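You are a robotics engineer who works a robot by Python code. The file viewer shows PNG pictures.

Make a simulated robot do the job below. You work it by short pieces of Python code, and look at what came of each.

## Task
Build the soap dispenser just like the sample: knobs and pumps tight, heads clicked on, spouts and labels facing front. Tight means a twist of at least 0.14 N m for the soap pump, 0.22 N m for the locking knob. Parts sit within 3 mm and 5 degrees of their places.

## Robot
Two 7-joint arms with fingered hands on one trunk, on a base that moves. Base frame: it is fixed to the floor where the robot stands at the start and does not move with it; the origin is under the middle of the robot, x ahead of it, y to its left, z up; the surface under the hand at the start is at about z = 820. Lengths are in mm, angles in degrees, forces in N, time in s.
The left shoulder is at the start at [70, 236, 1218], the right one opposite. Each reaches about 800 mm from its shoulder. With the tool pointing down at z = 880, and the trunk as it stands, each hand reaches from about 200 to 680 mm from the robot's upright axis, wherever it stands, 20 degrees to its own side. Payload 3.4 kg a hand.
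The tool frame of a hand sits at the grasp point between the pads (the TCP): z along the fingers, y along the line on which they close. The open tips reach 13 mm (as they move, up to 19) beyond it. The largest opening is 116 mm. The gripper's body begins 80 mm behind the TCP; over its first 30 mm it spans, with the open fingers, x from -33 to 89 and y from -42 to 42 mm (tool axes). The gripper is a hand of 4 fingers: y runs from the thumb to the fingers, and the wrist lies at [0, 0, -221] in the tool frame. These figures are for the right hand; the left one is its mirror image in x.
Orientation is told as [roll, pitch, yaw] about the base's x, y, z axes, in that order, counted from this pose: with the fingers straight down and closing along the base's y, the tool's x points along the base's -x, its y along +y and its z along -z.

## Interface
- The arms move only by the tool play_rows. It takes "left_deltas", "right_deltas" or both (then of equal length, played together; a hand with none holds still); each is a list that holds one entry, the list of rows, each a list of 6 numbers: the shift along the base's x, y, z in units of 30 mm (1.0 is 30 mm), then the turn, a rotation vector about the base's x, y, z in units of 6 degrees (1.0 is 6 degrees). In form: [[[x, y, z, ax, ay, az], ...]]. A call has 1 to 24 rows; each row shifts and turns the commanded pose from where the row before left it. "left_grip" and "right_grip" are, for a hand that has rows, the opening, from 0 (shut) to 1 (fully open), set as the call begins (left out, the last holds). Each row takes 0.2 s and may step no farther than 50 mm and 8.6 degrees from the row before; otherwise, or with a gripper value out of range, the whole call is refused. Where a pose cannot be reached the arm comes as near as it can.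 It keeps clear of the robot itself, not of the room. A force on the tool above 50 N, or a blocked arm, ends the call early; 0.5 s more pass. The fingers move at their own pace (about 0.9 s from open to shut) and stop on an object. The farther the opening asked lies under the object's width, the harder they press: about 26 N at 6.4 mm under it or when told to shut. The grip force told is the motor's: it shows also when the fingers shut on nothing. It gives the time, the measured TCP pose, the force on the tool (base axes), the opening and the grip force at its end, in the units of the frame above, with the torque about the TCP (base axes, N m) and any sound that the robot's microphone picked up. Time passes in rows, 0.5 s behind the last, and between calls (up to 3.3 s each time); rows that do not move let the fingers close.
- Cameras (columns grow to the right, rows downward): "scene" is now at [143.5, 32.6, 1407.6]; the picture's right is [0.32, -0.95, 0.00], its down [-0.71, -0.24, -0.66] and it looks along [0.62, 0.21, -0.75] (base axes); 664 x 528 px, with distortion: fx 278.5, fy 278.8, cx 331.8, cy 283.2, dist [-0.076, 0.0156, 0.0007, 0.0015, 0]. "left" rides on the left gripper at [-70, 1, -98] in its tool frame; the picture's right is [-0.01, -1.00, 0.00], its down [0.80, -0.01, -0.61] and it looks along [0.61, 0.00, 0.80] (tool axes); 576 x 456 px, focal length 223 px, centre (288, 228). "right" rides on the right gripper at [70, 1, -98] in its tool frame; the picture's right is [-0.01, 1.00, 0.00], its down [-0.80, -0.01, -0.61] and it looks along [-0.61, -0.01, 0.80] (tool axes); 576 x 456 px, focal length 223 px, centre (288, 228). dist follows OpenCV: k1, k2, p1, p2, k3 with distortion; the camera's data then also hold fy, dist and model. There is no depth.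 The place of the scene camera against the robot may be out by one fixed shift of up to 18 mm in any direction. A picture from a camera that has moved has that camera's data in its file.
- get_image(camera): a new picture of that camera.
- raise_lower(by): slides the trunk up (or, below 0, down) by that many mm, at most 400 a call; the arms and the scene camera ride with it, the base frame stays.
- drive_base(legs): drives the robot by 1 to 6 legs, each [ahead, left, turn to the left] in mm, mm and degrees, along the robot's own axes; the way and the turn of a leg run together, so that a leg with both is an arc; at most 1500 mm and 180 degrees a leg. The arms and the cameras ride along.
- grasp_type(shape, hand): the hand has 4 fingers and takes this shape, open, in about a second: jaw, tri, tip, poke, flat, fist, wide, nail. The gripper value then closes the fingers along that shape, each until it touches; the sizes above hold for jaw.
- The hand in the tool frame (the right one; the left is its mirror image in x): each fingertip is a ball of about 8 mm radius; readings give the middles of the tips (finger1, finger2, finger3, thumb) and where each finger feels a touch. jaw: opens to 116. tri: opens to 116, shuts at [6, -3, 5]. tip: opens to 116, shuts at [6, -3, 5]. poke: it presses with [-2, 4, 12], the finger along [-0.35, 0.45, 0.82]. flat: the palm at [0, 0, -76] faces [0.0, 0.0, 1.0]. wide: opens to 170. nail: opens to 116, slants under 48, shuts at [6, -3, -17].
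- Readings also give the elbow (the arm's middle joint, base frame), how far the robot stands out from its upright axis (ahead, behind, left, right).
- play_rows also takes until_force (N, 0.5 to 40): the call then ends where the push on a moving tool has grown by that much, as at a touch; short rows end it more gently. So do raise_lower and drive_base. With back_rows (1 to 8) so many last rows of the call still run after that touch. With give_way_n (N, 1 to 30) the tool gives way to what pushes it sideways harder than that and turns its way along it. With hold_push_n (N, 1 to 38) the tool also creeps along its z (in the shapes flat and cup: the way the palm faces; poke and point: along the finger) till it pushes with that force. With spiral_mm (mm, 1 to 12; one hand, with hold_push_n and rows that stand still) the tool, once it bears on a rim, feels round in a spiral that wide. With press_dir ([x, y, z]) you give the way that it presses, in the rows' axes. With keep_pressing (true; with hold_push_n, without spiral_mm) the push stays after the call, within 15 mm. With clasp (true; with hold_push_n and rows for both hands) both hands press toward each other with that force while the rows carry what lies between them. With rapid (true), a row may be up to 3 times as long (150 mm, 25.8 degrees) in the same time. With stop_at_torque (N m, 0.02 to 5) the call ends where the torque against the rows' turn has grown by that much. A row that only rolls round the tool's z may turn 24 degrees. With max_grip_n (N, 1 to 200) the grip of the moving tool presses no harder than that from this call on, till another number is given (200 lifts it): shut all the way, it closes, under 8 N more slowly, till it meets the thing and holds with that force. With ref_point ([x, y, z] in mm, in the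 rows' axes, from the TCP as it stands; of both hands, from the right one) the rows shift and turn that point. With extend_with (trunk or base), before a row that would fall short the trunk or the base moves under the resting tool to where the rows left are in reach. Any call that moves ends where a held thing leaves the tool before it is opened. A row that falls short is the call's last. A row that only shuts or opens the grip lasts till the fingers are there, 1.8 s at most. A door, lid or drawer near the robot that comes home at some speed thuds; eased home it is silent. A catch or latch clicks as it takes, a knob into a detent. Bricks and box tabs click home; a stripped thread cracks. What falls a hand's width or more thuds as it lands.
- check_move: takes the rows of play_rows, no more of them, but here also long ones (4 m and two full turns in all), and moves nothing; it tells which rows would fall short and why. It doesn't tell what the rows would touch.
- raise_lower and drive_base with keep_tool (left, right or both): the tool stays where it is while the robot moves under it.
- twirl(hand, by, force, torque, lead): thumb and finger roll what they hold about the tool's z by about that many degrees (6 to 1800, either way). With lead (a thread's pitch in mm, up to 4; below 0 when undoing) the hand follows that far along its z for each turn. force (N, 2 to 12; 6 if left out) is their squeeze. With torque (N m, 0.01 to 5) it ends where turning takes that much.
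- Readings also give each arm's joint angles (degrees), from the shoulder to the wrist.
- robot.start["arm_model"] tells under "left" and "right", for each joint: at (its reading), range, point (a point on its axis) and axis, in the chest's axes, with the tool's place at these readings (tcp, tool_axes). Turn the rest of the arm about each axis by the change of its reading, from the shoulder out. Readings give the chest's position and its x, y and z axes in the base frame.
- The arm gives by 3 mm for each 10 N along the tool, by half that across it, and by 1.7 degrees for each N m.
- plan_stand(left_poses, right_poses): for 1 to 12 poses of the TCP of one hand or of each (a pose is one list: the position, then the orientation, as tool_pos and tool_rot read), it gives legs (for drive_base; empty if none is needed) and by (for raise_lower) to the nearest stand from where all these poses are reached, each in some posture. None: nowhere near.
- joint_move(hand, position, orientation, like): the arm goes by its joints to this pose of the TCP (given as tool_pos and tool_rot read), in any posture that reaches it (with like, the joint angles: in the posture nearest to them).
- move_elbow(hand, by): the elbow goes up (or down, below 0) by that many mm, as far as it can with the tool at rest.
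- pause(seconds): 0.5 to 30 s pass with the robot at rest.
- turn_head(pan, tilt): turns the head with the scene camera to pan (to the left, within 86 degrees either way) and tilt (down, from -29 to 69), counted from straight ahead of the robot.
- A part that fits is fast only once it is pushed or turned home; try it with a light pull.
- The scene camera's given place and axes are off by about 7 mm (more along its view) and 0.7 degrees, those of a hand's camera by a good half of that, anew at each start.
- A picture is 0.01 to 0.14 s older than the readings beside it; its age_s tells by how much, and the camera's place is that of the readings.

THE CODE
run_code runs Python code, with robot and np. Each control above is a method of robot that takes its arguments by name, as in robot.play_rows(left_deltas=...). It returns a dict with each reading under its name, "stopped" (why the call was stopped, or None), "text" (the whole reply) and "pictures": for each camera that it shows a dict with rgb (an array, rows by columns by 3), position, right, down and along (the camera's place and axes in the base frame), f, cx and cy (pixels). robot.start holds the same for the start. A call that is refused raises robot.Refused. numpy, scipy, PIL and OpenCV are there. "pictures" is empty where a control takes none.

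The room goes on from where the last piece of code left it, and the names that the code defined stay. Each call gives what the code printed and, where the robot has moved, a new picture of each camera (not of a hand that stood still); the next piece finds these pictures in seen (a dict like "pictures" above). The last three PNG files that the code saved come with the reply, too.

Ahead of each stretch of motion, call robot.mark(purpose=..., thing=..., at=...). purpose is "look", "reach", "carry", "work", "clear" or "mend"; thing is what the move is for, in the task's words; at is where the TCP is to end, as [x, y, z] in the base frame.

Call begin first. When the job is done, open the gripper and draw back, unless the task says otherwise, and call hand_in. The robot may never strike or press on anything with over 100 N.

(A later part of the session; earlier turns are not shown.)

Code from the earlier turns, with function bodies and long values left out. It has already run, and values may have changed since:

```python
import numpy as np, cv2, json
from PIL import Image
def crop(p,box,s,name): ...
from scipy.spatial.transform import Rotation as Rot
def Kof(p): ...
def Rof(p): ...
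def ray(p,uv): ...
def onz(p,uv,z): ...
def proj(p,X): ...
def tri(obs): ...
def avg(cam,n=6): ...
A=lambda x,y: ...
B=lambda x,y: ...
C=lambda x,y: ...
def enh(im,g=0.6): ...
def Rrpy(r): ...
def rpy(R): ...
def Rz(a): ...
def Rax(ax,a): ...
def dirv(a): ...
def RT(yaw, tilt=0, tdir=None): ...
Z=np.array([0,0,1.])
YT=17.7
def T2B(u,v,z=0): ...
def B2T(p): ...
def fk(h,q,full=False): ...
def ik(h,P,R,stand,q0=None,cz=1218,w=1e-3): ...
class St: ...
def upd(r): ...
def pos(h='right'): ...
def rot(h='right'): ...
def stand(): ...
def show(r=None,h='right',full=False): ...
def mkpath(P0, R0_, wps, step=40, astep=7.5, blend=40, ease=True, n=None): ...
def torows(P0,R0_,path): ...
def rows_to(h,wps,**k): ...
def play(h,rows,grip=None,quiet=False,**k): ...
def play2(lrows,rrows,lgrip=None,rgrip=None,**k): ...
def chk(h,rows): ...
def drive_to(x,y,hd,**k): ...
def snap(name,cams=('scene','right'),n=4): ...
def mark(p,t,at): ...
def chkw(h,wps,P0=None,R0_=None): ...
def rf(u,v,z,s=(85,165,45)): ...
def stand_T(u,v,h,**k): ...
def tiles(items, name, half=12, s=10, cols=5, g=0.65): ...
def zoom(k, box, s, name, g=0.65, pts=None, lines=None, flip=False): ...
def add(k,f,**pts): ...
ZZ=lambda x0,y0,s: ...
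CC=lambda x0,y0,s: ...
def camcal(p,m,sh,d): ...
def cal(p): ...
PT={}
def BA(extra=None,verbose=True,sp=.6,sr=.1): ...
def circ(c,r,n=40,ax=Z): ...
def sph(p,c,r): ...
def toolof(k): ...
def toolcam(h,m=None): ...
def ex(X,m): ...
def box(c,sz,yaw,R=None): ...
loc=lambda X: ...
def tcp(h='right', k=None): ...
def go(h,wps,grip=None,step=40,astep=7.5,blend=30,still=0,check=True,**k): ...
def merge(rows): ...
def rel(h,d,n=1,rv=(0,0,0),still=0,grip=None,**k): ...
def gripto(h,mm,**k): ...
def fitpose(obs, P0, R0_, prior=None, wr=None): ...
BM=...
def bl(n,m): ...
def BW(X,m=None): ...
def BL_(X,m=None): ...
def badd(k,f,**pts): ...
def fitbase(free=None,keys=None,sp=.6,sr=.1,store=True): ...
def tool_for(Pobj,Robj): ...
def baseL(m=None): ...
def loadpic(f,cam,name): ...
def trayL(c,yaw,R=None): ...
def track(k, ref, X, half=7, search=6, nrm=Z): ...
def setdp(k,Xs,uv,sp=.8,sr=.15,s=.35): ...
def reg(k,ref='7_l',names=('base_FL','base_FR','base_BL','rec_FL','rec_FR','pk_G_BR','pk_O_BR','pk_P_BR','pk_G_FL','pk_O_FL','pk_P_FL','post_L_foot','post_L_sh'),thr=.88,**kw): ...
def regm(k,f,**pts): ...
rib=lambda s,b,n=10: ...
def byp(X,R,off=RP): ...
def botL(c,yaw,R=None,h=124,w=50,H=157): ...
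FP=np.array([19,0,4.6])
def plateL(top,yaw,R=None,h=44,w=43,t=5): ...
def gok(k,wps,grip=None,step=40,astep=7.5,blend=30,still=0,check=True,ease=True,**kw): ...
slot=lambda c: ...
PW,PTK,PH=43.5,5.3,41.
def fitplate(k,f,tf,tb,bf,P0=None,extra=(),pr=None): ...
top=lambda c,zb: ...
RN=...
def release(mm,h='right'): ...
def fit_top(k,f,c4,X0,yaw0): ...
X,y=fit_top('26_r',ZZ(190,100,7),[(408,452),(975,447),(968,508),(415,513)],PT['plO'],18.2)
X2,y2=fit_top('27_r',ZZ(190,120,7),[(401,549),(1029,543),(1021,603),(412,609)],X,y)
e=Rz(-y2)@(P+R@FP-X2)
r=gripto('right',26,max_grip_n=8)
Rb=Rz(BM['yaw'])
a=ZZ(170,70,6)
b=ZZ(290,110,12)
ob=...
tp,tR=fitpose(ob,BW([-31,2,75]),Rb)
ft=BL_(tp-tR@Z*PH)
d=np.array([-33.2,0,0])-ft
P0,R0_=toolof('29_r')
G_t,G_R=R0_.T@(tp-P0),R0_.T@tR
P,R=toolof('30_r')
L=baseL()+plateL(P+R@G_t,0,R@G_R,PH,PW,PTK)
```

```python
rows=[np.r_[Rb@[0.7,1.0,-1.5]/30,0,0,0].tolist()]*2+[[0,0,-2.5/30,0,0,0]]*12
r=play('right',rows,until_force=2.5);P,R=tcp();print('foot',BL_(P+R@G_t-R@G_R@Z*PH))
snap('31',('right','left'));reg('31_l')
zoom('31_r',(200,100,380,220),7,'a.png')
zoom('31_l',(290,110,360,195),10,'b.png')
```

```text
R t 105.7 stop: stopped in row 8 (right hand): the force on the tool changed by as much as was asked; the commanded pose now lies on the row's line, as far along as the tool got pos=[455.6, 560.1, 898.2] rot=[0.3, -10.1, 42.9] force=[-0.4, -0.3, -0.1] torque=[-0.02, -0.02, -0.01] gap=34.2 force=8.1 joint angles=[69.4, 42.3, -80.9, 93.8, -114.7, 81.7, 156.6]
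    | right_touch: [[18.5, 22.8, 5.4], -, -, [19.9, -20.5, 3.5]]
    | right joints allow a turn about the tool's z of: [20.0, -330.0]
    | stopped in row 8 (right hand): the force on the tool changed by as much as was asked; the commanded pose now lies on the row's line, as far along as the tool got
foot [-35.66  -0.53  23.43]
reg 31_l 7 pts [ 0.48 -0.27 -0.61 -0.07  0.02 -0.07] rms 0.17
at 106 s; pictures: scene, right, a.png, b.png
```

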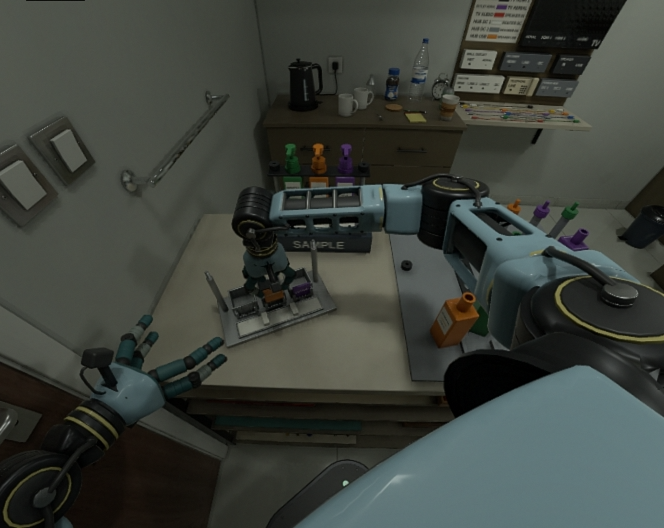

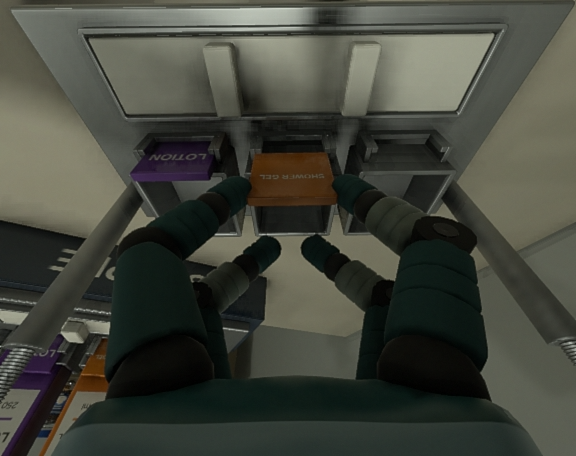

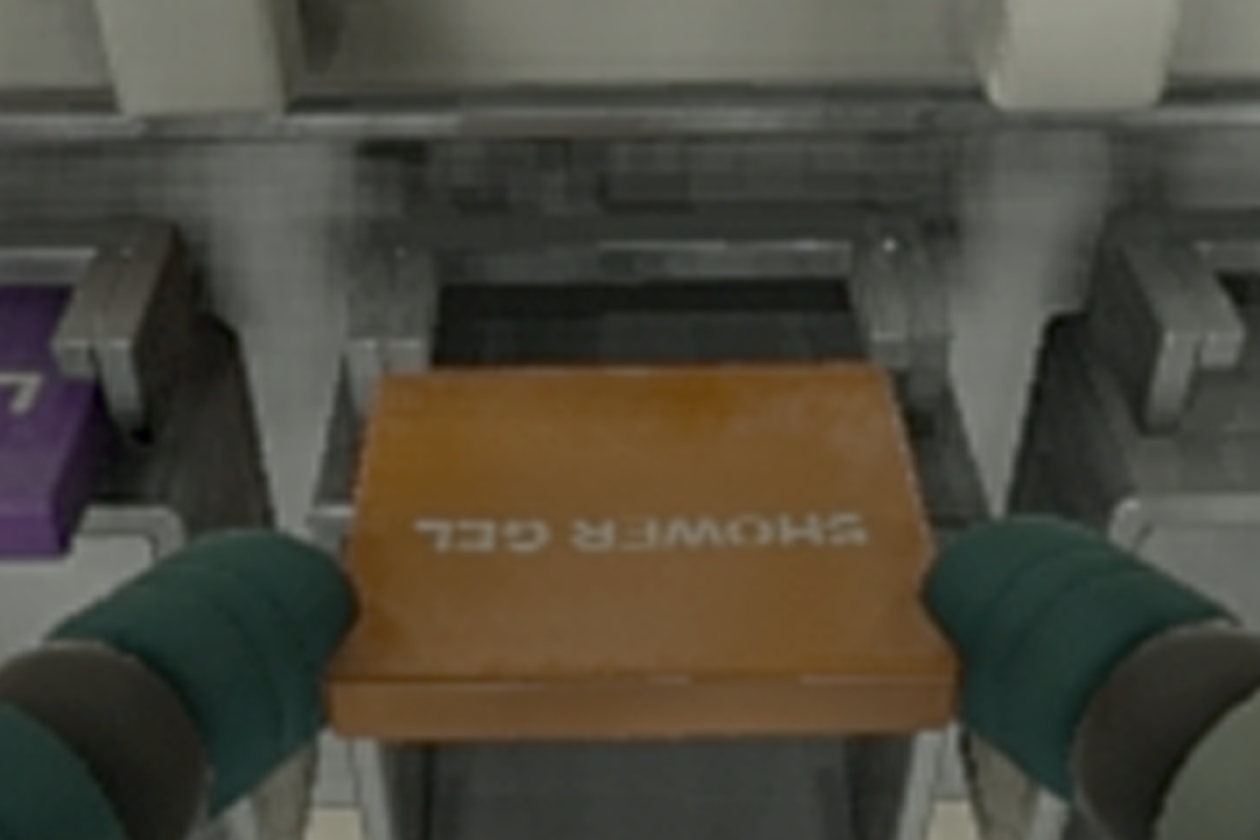

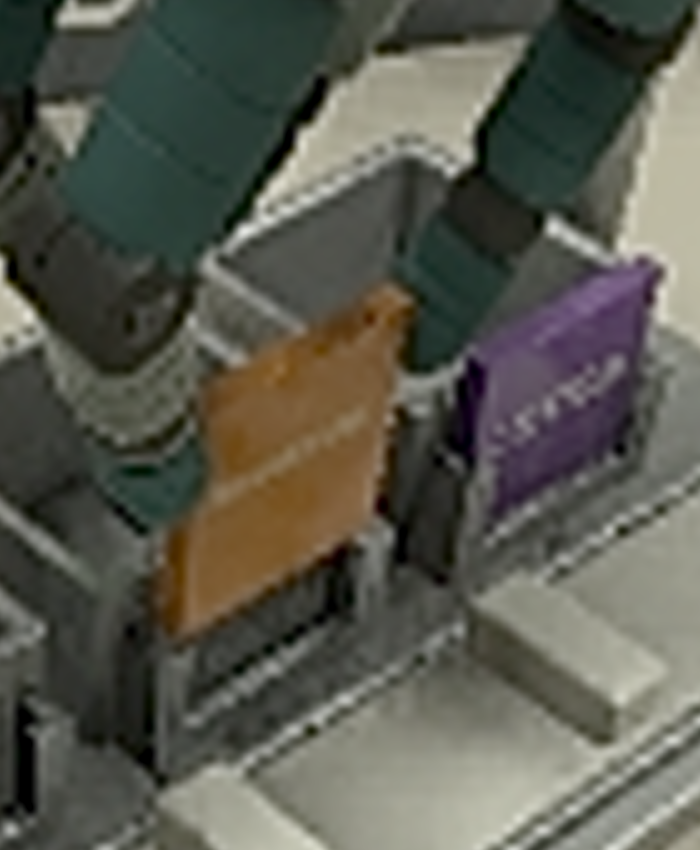

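```python
play('right',[np.r_[Rb@[1.0,0.3,1.5]/30,0,0,0].tolist(),np.r_[Rb@[1.8,0.3,0]/30,0,0,0].tolist()],quiet=True);P,R=tcp();print('foot',BL_(P+R@G_t-R@G_R@Z*PH))
r=play('right',[[0,0,-2.5/30,0,0,0]]*10,until_force=2.5);P,R=tcp();print('foot',BL_(P+R@G_t-R@G_R@Z*PH))
snap('32',('right','left'));reg('32_l')
zoom('32_r',(200,100,380,220),6,'a.png')
```

```text
foot [-32.94   0.07  24.82]
R t 107.7 stop: stopped in row 3 (right hand): the force on the tool changed by as much as was asked; the commanded pose now lies on the row's line, as far along as the tool got pos=[457.9, 562.3, 897.9] rot=[0.3, -10.1, 42.9] force=[-0.3, -0.1, -0.7] torque=[0.02, -0.01, 0.0] gap=34.4 force=7.6 joint angles=[69.4, 41.7, -80.8, 92.7, -114.7, 81.6, 156.1]
    | right_touch: [[19.1, 23.0, 5.2], -, -, [19.6, -20.9, 3.9]]
    | right joints allow a turn about the tool's z of: [20.0, -330.0]
    | stopped in row 3 (right hand): the force on the tool changed by as much as was asked; the commanded pose now lies on the row's line, as far along as the tool got
foot [-32.02   0.48  23.53]
reg 32_l 7 pts [ 0.81 -0.19 -0.68 -0.01  0.03 -0.06] rms 0.2
at 108 s; pictures: scene, right, a.png
```

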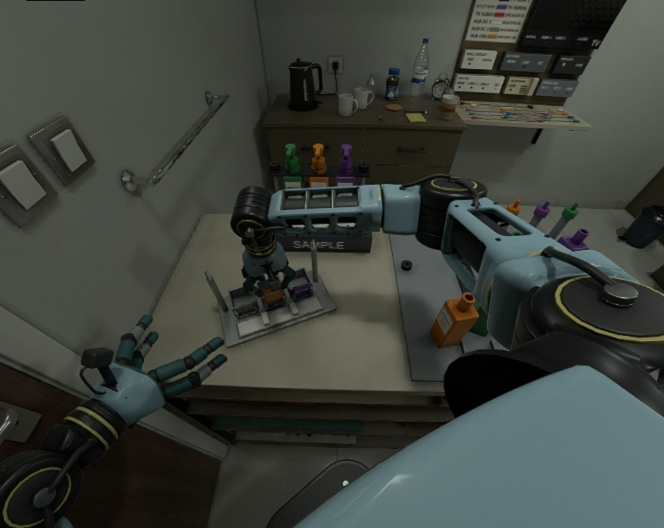

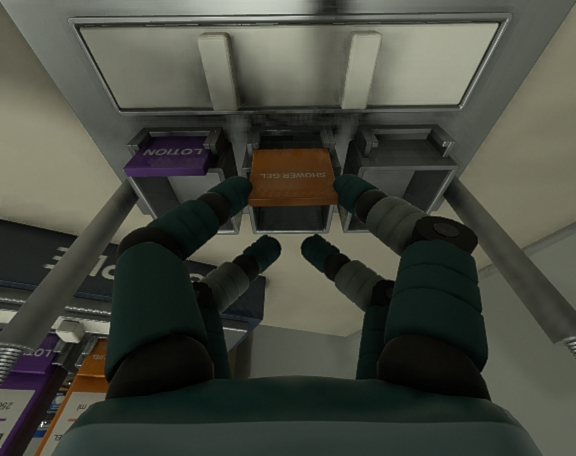

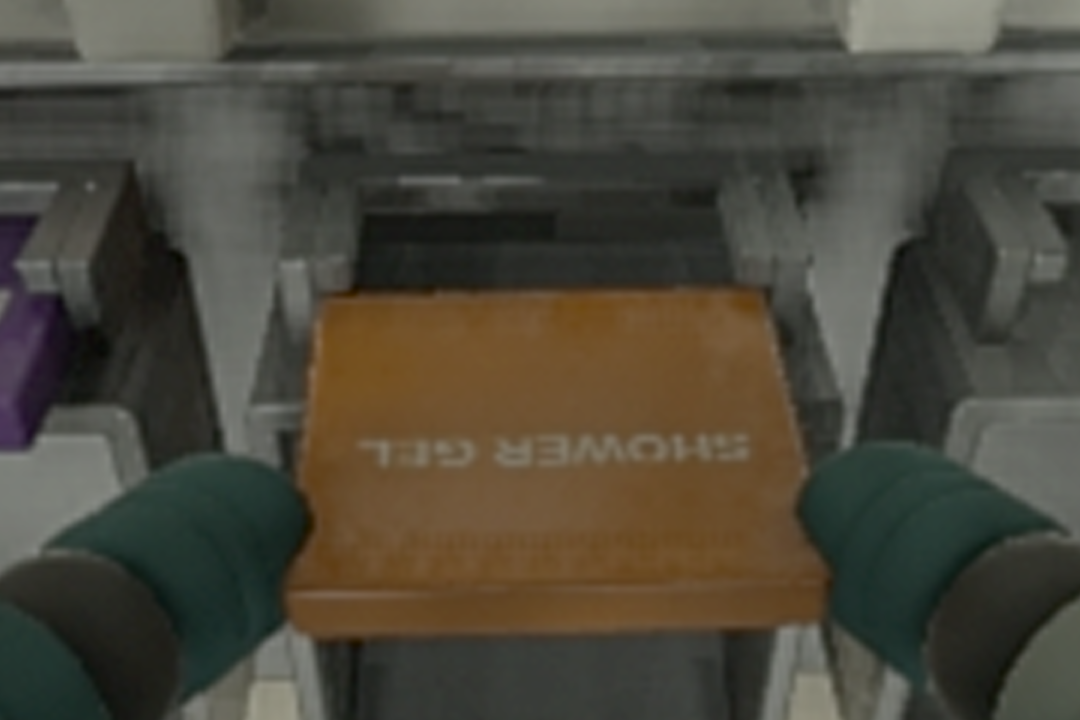

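```python
snap('33',('right','left'),n=10)
o=Image.new('RGB',(1500,1400))
for j,k in enumerate(('31_r','33_r')):
    o.paste(zoom(k,(236,130,276,168),18,None,g=.5),(0,700*j));o.paste(zoom(k,(310,130,350,168),18,None,g=.5),(750,700*j))
o.save('a.png')
zoom('33_l',(295,130,345,185),18,'b.png')
```

```text
at 108 s; pictures: a.png, b.png
```

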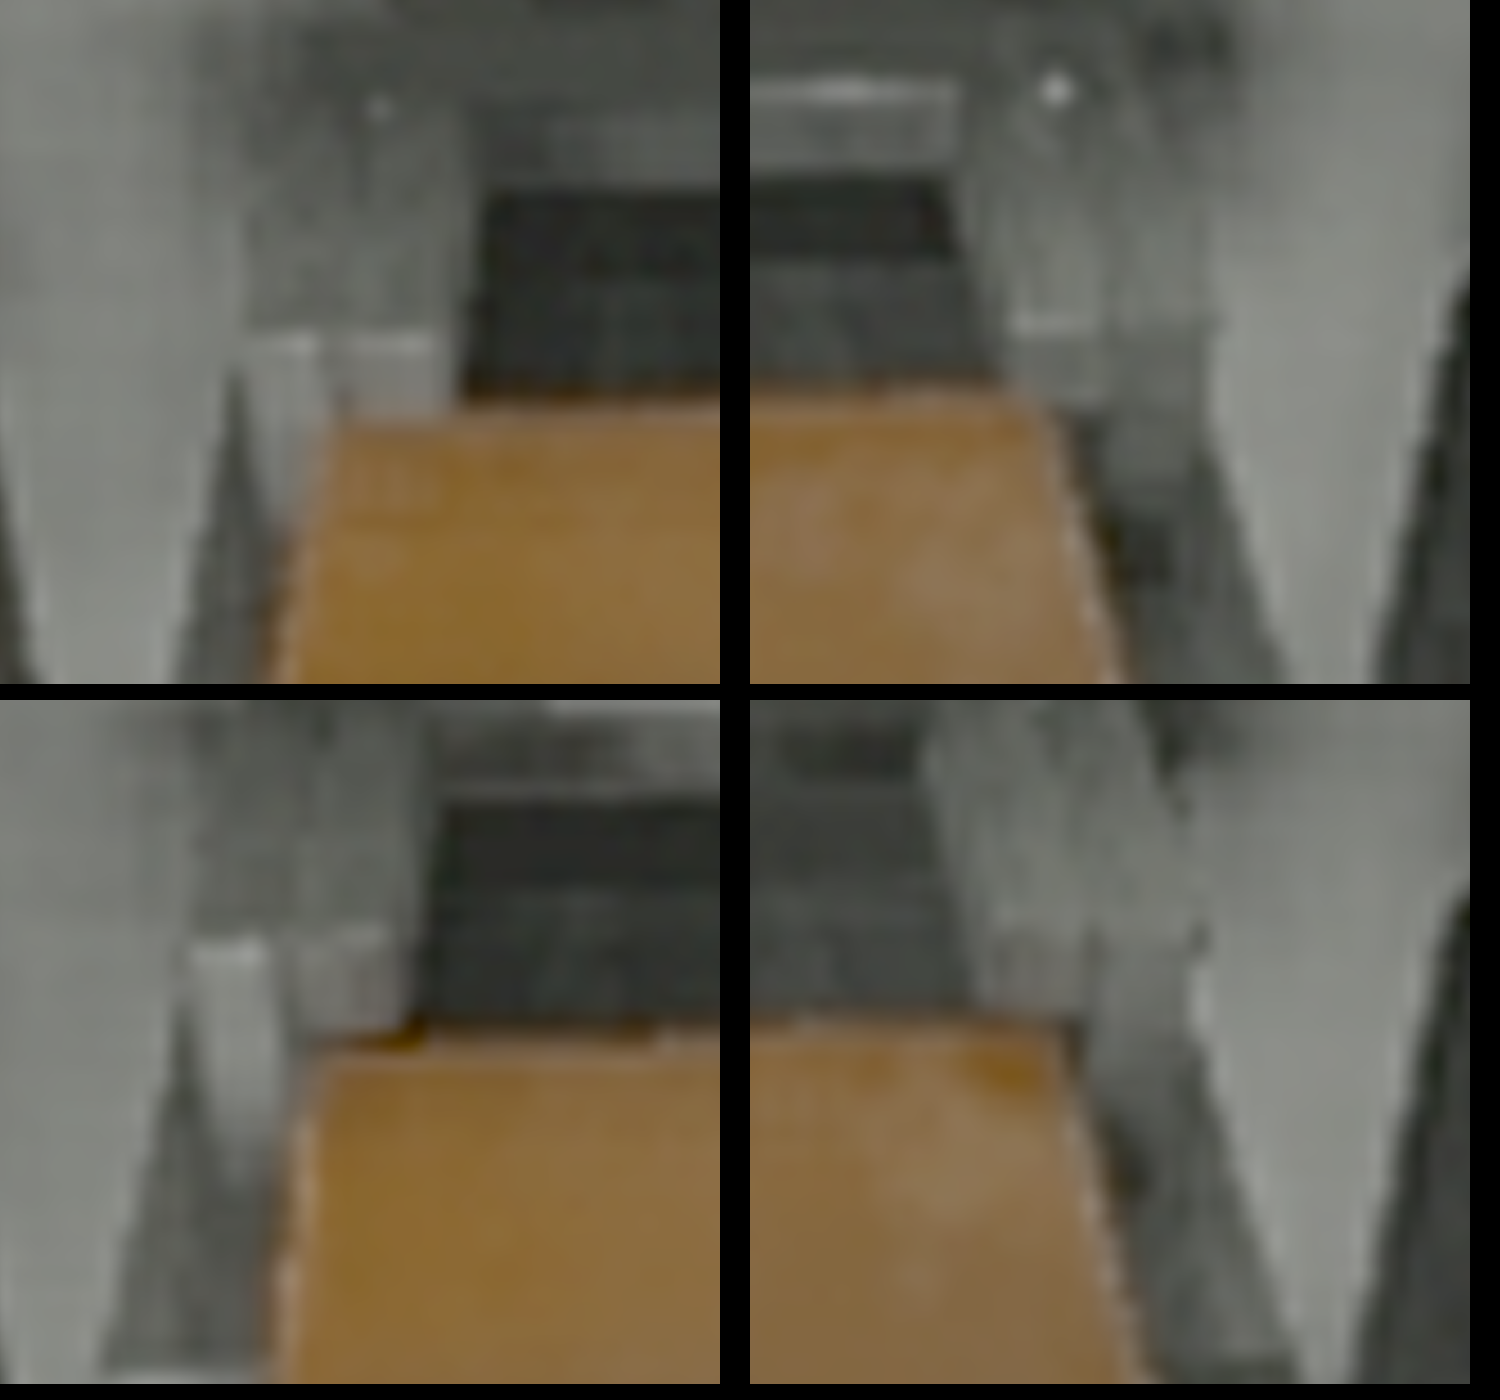

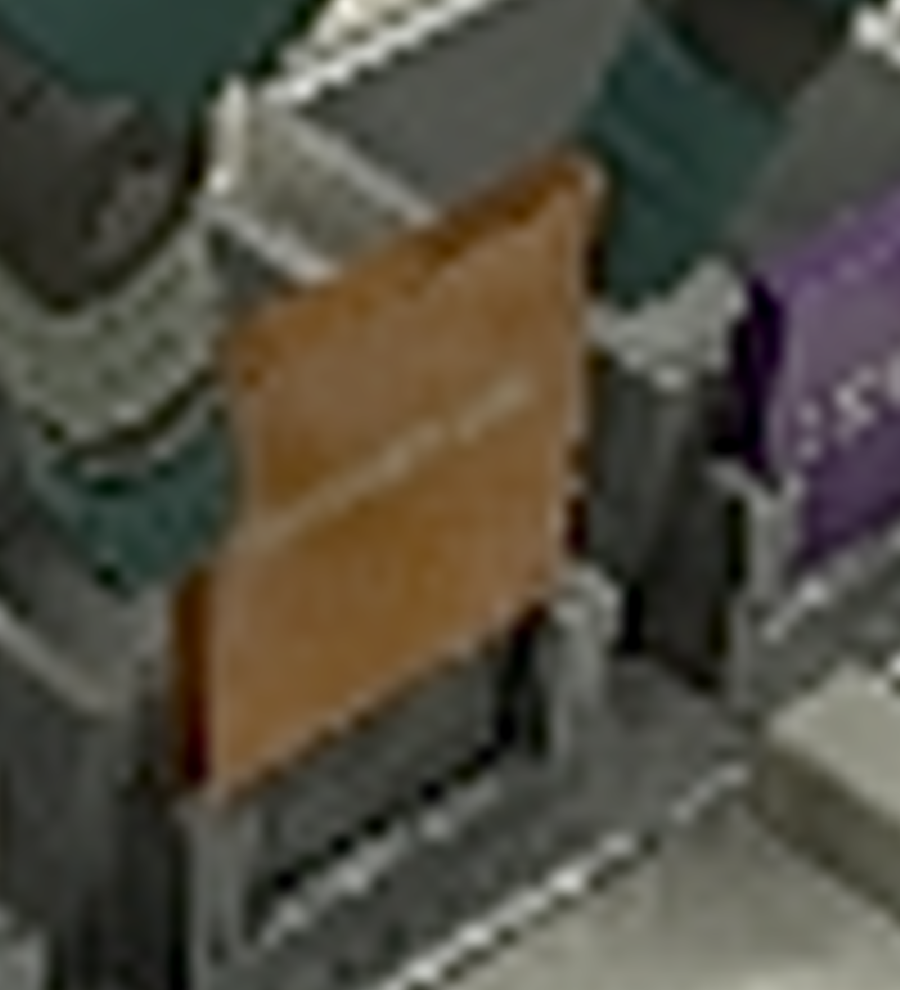

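```python
P,R=tcp();p0=P+R@FP;R2=Rax(dirv(BM['yaw']-90),7)@R
path=mkpath(P,R,[byp(p0+Z*1.5,R,FP),byp(p0+Z*1.5+Rb@[-2,-0.2,0],R2,FP)],step=3,astep=3.5,blend=0,ease=False)
play('right',torows(P,R,path),quiet=True);P,R=tcp();print('pinch',BL_(p0),BL_(P+R@FP))
r=play('right',[[0,0,-2.5/30,0,0,0]]*10,until_force=2.5);P,R=tcp();print('pinch',BL_(P+R@FP))
snap('34',('right','left'));reg('34_l')
zoom('34_r',(200,100,380,220),6,'a.png')
```

```text
pinch [-31.95  -0.41  56.85] [-33.94  -1.08  59.26]
R t 111.2 stop: stopped in row 10 (right hand): the force on the tool changed by as much as was asked; the commanded pose now lies on the row's line, as far along as the tool got pos=[456.6, 560.0, 881.0] rot=[0.4, -16.9, 42.6] force=[0.4, 1.5, -1.0] torque=[0.03, 0.03, -0.02] gap=33.9 force=8.0 joint angles=[66.8, 44.1, -82.7, 99.1, -124.0, 77.7, 162.3]
    | right_touch: [[19.4, 23.4, 5.1], -, -, [18.9, -21.5, 4.6]]
    | right joints allow a turn about the tool's z of: [10.0, -340.0]
    | stopped in row 10 (right hand): the force on the tool changed by as much as was asked; the commanded pose now lies on the row's line, as far along as the tool got
pinch [-34.56  -1.78  38.32]
reg 34_l 7 pts [ 0.59 -0.24 -0.78 -0.04 -0.03 -0.05] rms 0.14
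at 111 s; pictures: scene, right, a.png
```

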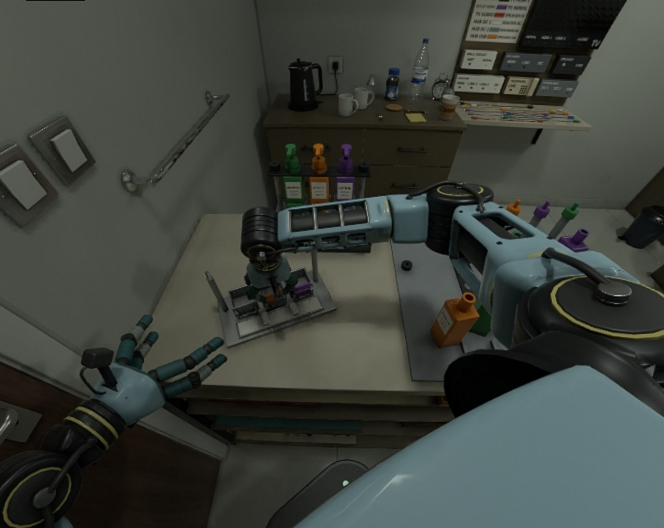

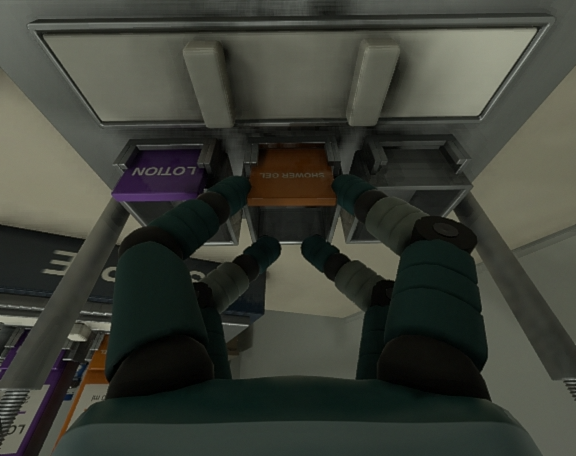

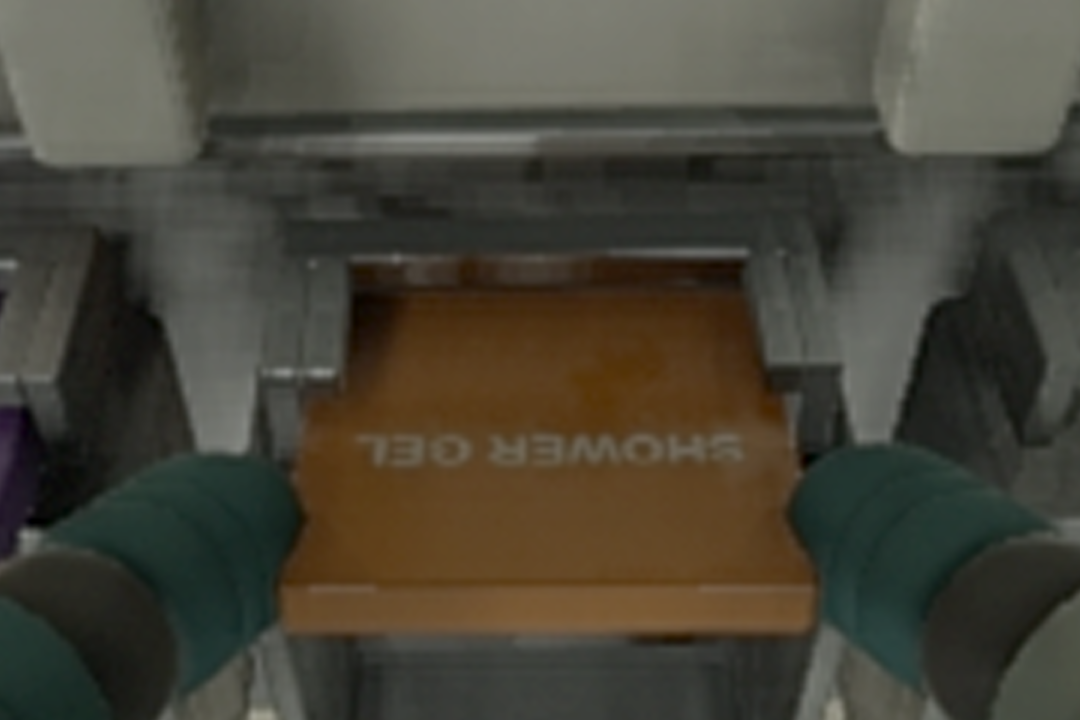

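```python
mark('clear','name plate (shower gel)',pos()+Z*60)
release(48)
X=PT['plG']-Z*6.2;R=RT(198.2,8,18.2)
mark('reach','name plate (shampoo)',byp(X,R,FP)[0])
go('right',[(pos()+Z*40-Rb[:,0]*4,None),(BW([-40,-10,205]),RT(55,3,42)),(T2B(650,100,1045),RT(125)),(byp(X+Z*175+dirv(YT+90)*50-dirv(YT)*10,R,FP)[0],RT(195,8,18)),byp(X+Z*110-dirv(YT)*4,R,FP),byp(X+Z*20,R,FP)],blend=35,astep=8.2,still=1)
gr=None
snap('35',('right','left'));reg('35_l')
zoom('35_r',(190,90,390,230),7,'a.png',lines=plateL(PT['plG'],18.2,None,PH,PW,PTK))
zoom('35_l',(250,120,400,260),6,'b.png')
```

```text
R t 112.4 stop: None pos=[456.9, 558.6, 882.9] rot=[0.3, -16.9, 42.7] force=[-0.7, 0.0, -0.8] torque=[-0.02, -0.02, -0.03] gap=48.2 force=0.1 joint angles=[66.8, 44.1, -82.7, 99.1, -124.0, 77.7, 162.3]
    | left_mean force: [0.17, 0.12, -0.25]
    | right_mean force: [-0.2, 0.75, 0.27]
    | right joints allow a turn about the tool's z of: [10.0, -340.0]
tips [[19.3, 32.7, 4.2], [-18.7, 31.3, 4.0], [-19.0, -31.6, 3.9], [19.0, -32.0, 4.6]]
R t 120.2 stop: None pos=[685.7, -93.0, 882.2] rot=[0.2, 7.5, -161.9] force=[-0.2, 1.1, 0.1] torque=[0.0, 0.0, 0.0] gap=48.3 force=0.1 joint angles=[94.0, 127.4, -111.8, 75.4, -86.0, 63.9, -103.1]
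    | right joints allow a turn about the tool's z of: [280.0, -60.0]
reg 35_l 8 pts [ 0.06  0.19  0.07 -0.   -0.05  0.05] rms 0.07
at 120 s; pictures: scene, right, a.png, b.png
```

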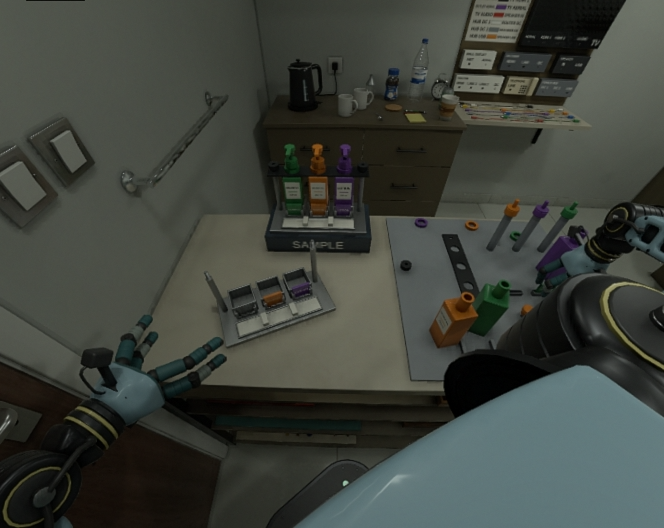

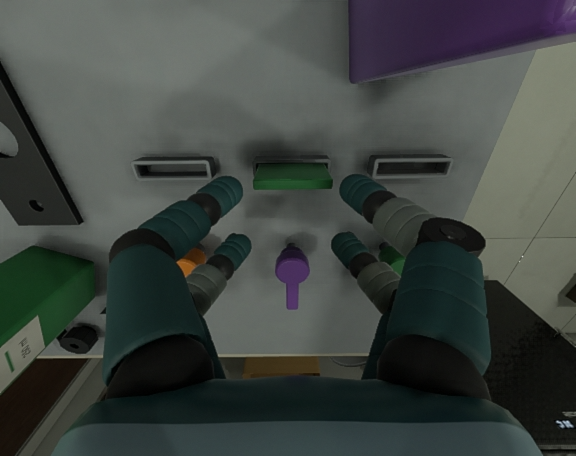

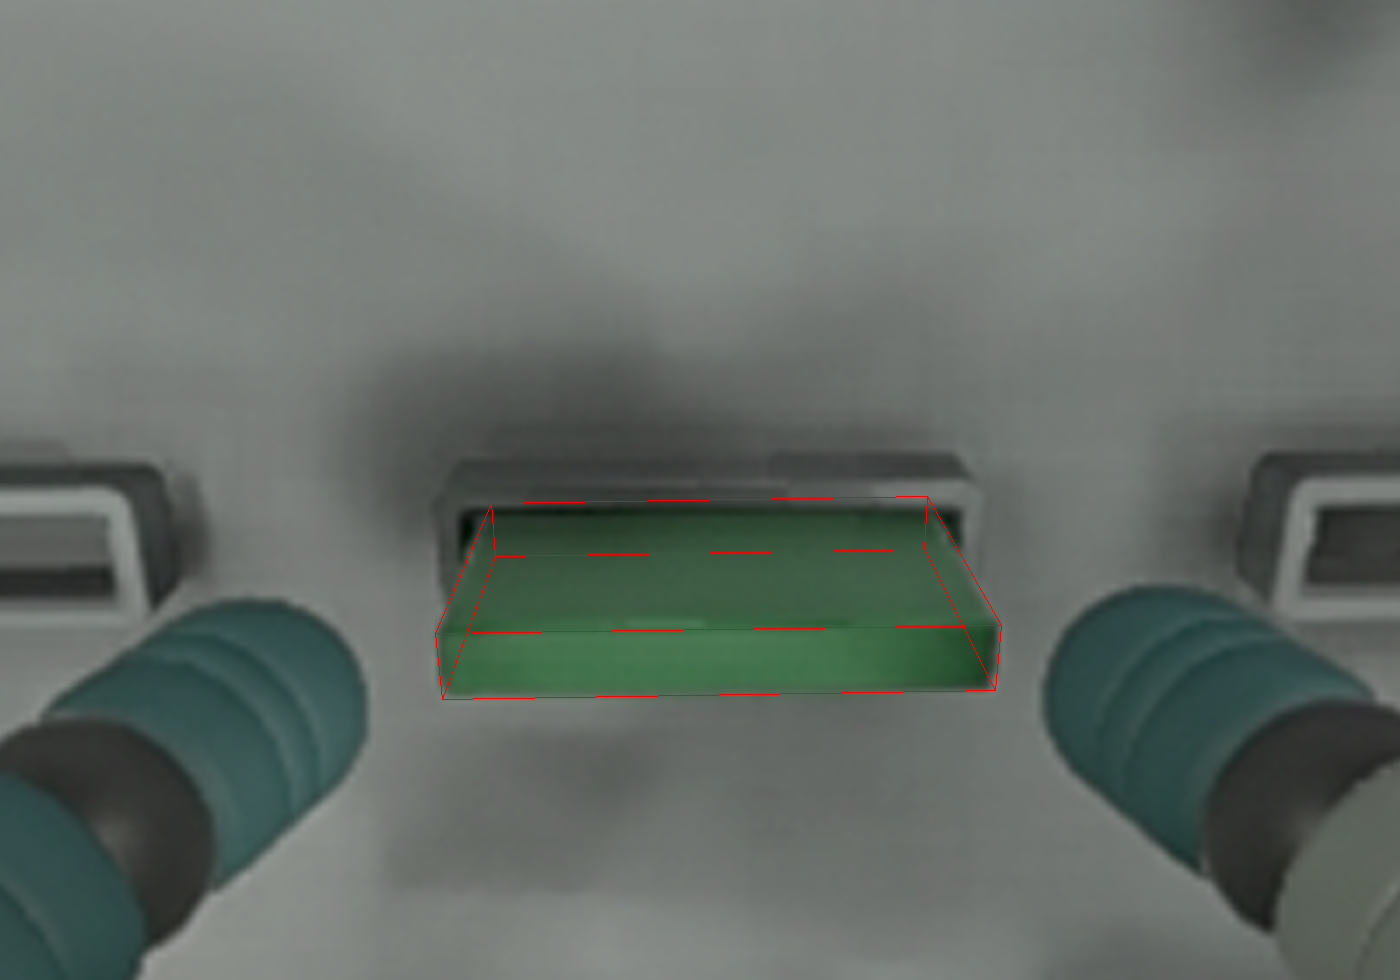

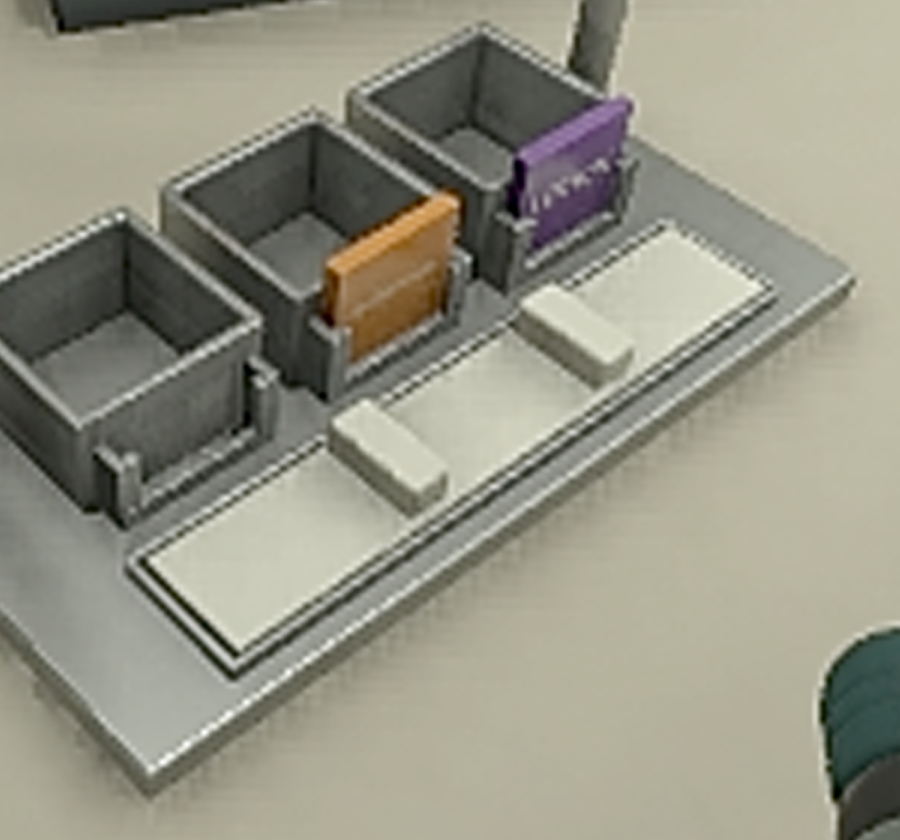

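```python
X,y=fit_top('35_r',ZZ(190,90,7),[(438,630),(998,623),(992,688),(444,695)],PT['plG'],198.2)
gok('35_r',[byp(X-Z*6.2,RT(y,8,y-180),FP)],step=8,grip=55/116,still=1)
snap('36',('right',))
zoom('36_r',(190,120,390,260),7,'a.png',lines=plateL(X,y,None,PH,PW,PTK))
P,R=toolof('36_r');print(Rz(-y)@(P+R@FP-X))
```

```text
top [ 644.44 -297.6   868.59] 198.03892006283823 [-0.09  0.   -1.  ] [-0.1 -0.   0.1 -0.   0.1  0.  -0.1  0. ]
R t 121.4 stop: None pos=[685.0, -94.6, 867.8] rot=[0.0, 8.0, -161.8] force=[0.3, -0.3, -0.2] torque=[0.0, 0.0, 0.0] gap=54.8 force=0.0 joint angles=[97.4, 127.6, -115.0, 74.3, -87.2, 62.5, -103.8]
    | right joints allow a turn about the tool's z of: [280.0, -60.0]
[ 2.46 -0.17 -2.96]
at 121 s; pictures: scene, right, a.png
```

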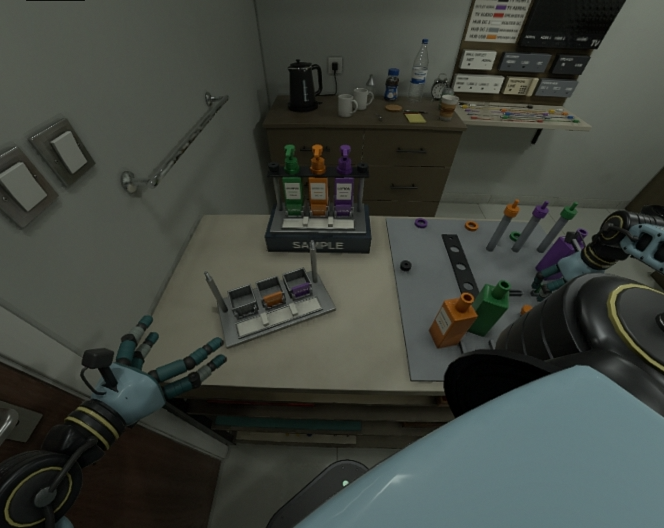

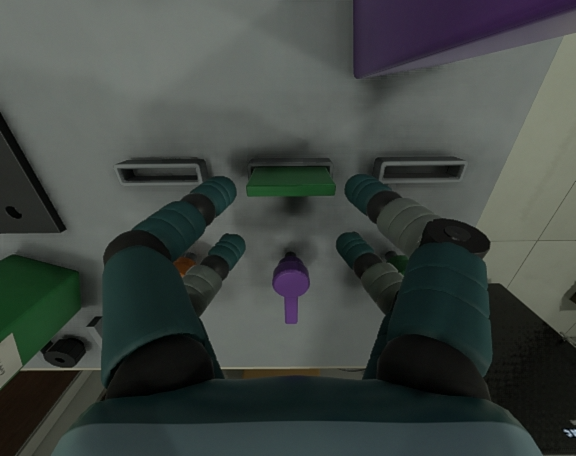

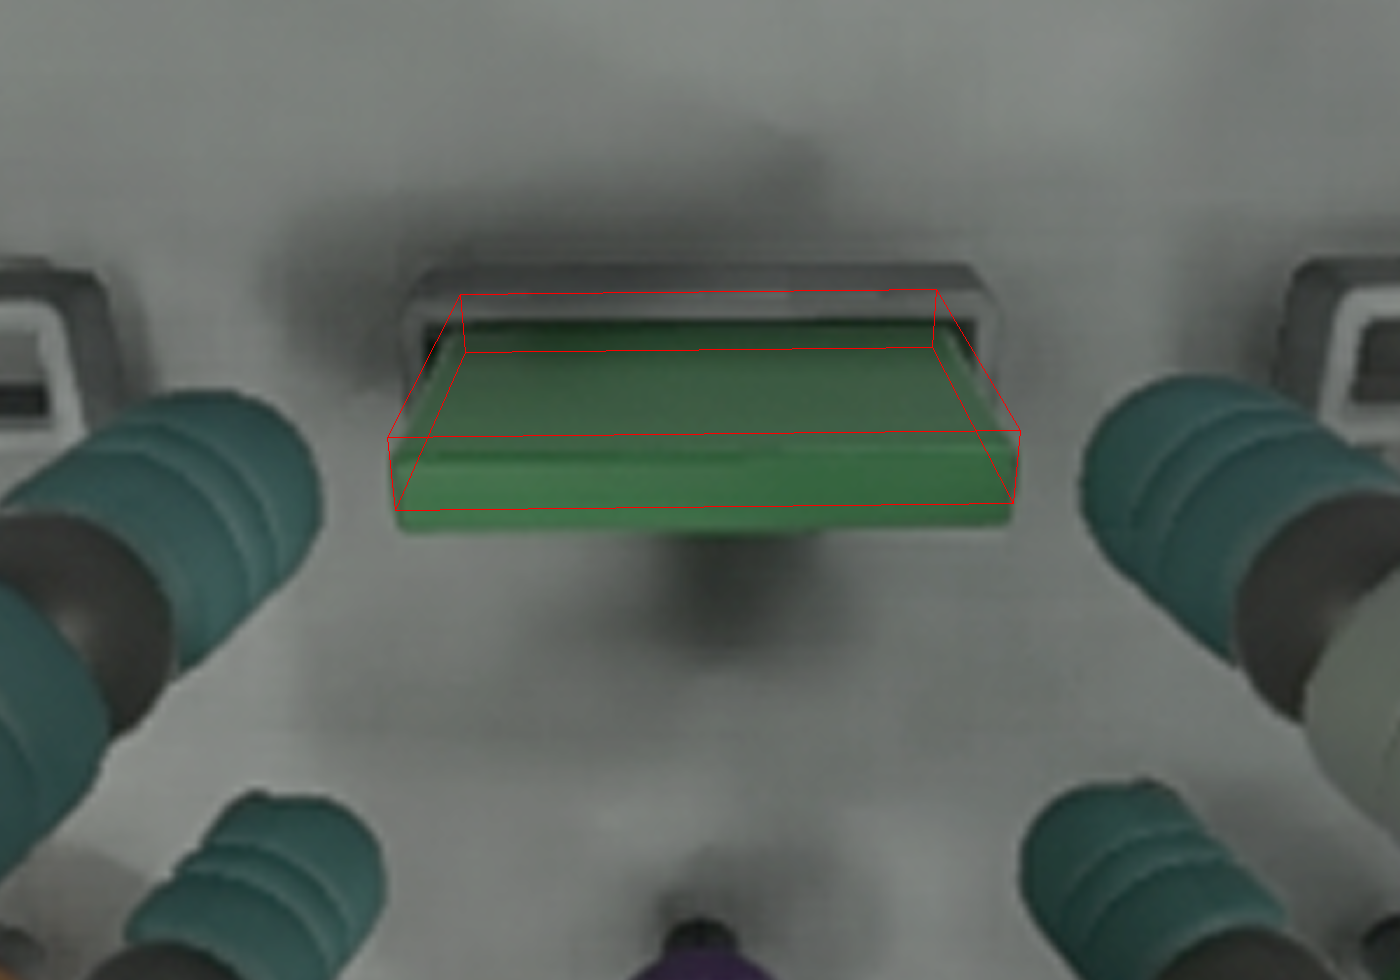

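```python
X2,y2=fit_top('36_r',ZZ(190,120,7),[(391,458),(1019,451),(1012,524),(397,533)],X,y)
P,R=toolof('36_r');e=Rz(-y2)@(P+R@FP-X2);print('pinch in plate',e)
rel('right',Rz(y2)@[-e[0],0,-6.2-e[2]],1)
r=gripto('right',26,max_grip_n=8);print(r['right_fingertips'])
mark('carry','name plate (shampoo)',byp(slot('G')+Z*41,RT(222.7,8,42.7),FP)[0])
rel('right',[0,0,22],3)
snap('37',('right',))
zoom('37_r',(190,120,390,260),7,'a.png')
```

```text
top [ 642.99 -297.62  868.83] 198.14771294342907 [-1.37 -0.46  0.24] [-0.2  0.2  0.   0.   0.  -0.1  0.1 -0.3]
pinch in plate [ 1.02 -0.19 -3.19]
R t 121.9 stop: None pos=[685.2, -94.6, 864.0] rot=[0.0, 7.9, -161.8] force=[-0.2, 0.1, -0.1] torque=[-0.04, -0.01, 0.02] gap=54.8 force=0.0 joint angles=[97.6, 127.3, -115.7, 73.9, -87.1, 62.1, -103.8]
    | right joints allow a turn about the tool's z of: [280.0, -60.0]
R t 123.2 stop: None pos=[685.2, -95.0, 864.1] rot=[0.0, 8.0, -161.8] force=[-1.1, 0.2, 0.2] torque=[-0.01, -0.01, 0.01] gap=34.6 force=8.0 joint angles=[97.7, 127.3, -115.7, 73.8, -87.1, 62.1, -103.9]
    | left_mean force: [-0.06, -0.07, 0.19]
    | right_mean force: [0.13, -0.01, 0.21]
    | right_touch: [[18.7, 23.0, 5.7], -, -, [19.0, -21.7, 4.2]]
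    | right joints allow a turn about the tool's z of: [280.0, -60.0]
[[19.2, 28.3, 5.6], [-19.4, 14.6, 1.5], [-18.6, -14.8, 1.2], [18.5, -27.3, 4.4]]
R t 124.3 stop: None pos=[685.6, -94.2, 887.9] rot=[0.1, 8.0, -161.8] force=[-0.6, 0.9, -1.1] torque=[0.04, 0.01, 0.04] gap=34.5 force=7.6 joint angles=[94.6, 128.4, -110.7, 76.1, -86.9, 64.8, -103.2]
    | right_touch: [[19.0, 22.4, 4.6], -, -, [18.5, -20.6, 4.0]]
    | right joints allow a turn about the tool's z of: [280.0, -60.0]
at 124 s; pictures: scene, right, a.png
```

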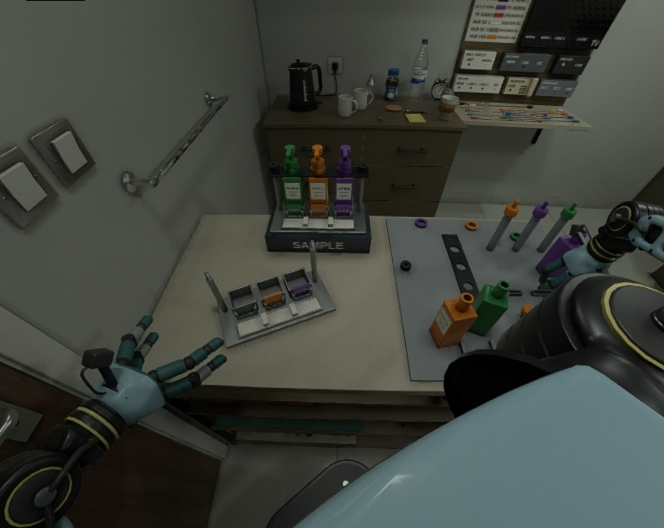

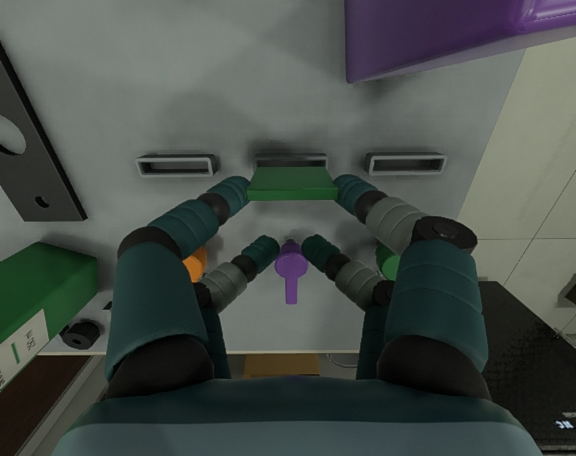

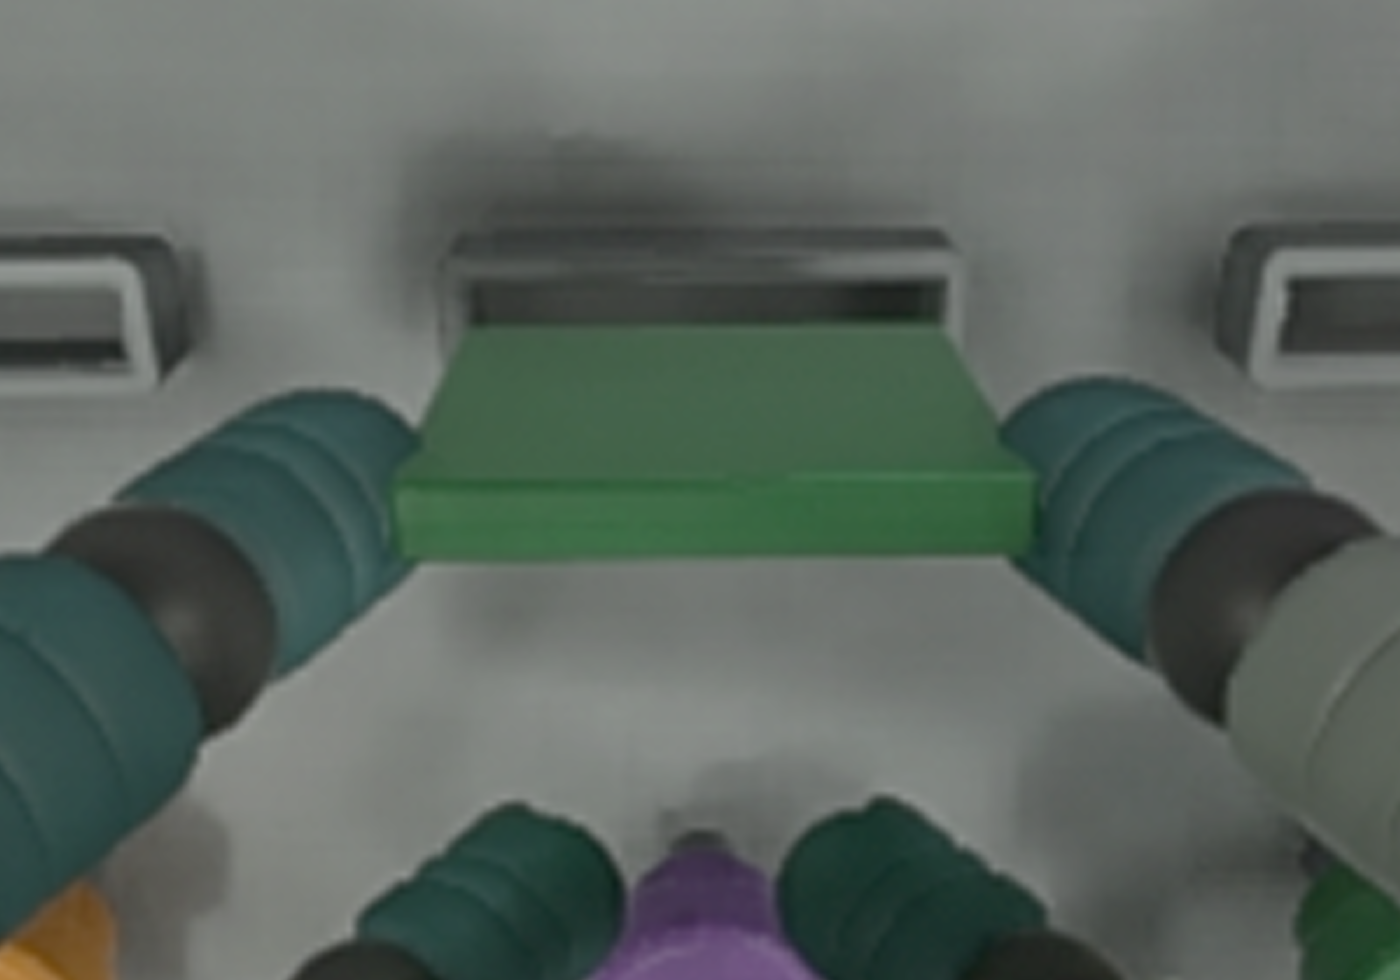

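```python
G_t,G_R=fitplate('37_r',ZZ(190,120,7),[(392,484),(1037,476)],[(401,561),(1031,553)],[(472,328),(943,323)])
Rf=Rz(BM['yaw']+180)
go('right',[(pos()+Z*90-dirv(YT)*5,None),(pos()+Z*165+dirv(YT+90)*70-dirv(YT)*10,RT(200,6,20)),(T2B(630,100,1055),RT(210,6,30)),tool_for(top('G',170)-Rb[:,0]*15-Rb[:,1]*30,Rf),tool_for(top('G',100)-Rb[:,0]*4,Rf),tool_for(top('G',38)-Rb[:,0]*2.5,Rf)],blend=35,still=2)
snap('38',('right','left'));reg('38_l')
P,R=toolof('38_r');L=baseL()+plateL(P+R@G_t,0,R@G_R,PH,PW,PTK)
print('foot',BL_(P+R@G_t-R@G_R@Z*PH),Rot.from_matrix(Rf.T@R@G_R).as_euler('xyz',degrees=True))
zoom('38_r',(200,60,440,230),6,'a.png',lines=L)
zoom('38_l',(245,130,315,220),12,'b.png',lines=L)
```

```text
res [ 0.2  0.2 -0.   0.3  0.1 -0.4 -0.3 -0.3 -0.7  0.2  0.7 -0. ]
in tool [20.03  0.87 -1.56] [ 0.07 -7.96  0.  ]
R t 131.5 stop: None pos=[380.6, 582.7, 905.8] rot=[-0.2, 7.9, -137.4] force=[0.2, -0.3, -0.2] torque=[-0.03, 0.01, 0.03] gap=34.5 force=7.9 joint angles=[70.8, 31.9, -82.0, 93.1, -114.0, 86.4, -14.5]
    | left_mean force: [-0.14, 0.23, 0.08]
    | right_mean force: [-0.03, 0.31, -0.16]
    | right_touch: [[19.3, 22.6, 5.8], -, -, [19.0, -21.2, 3.7]]
    | right joints allow a turn about the tool's z of: [210.0, -160.0]
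reg 38_l 6 pts [-0.32  0.05 -0.18 -0.3  -0.05 -0.04] rms 0.35
foot [-37.75  67.51  35.22] [-0.1  -0.07 -0.  ]
at 132 s; pictures: scene, right, a.png, b.png
```

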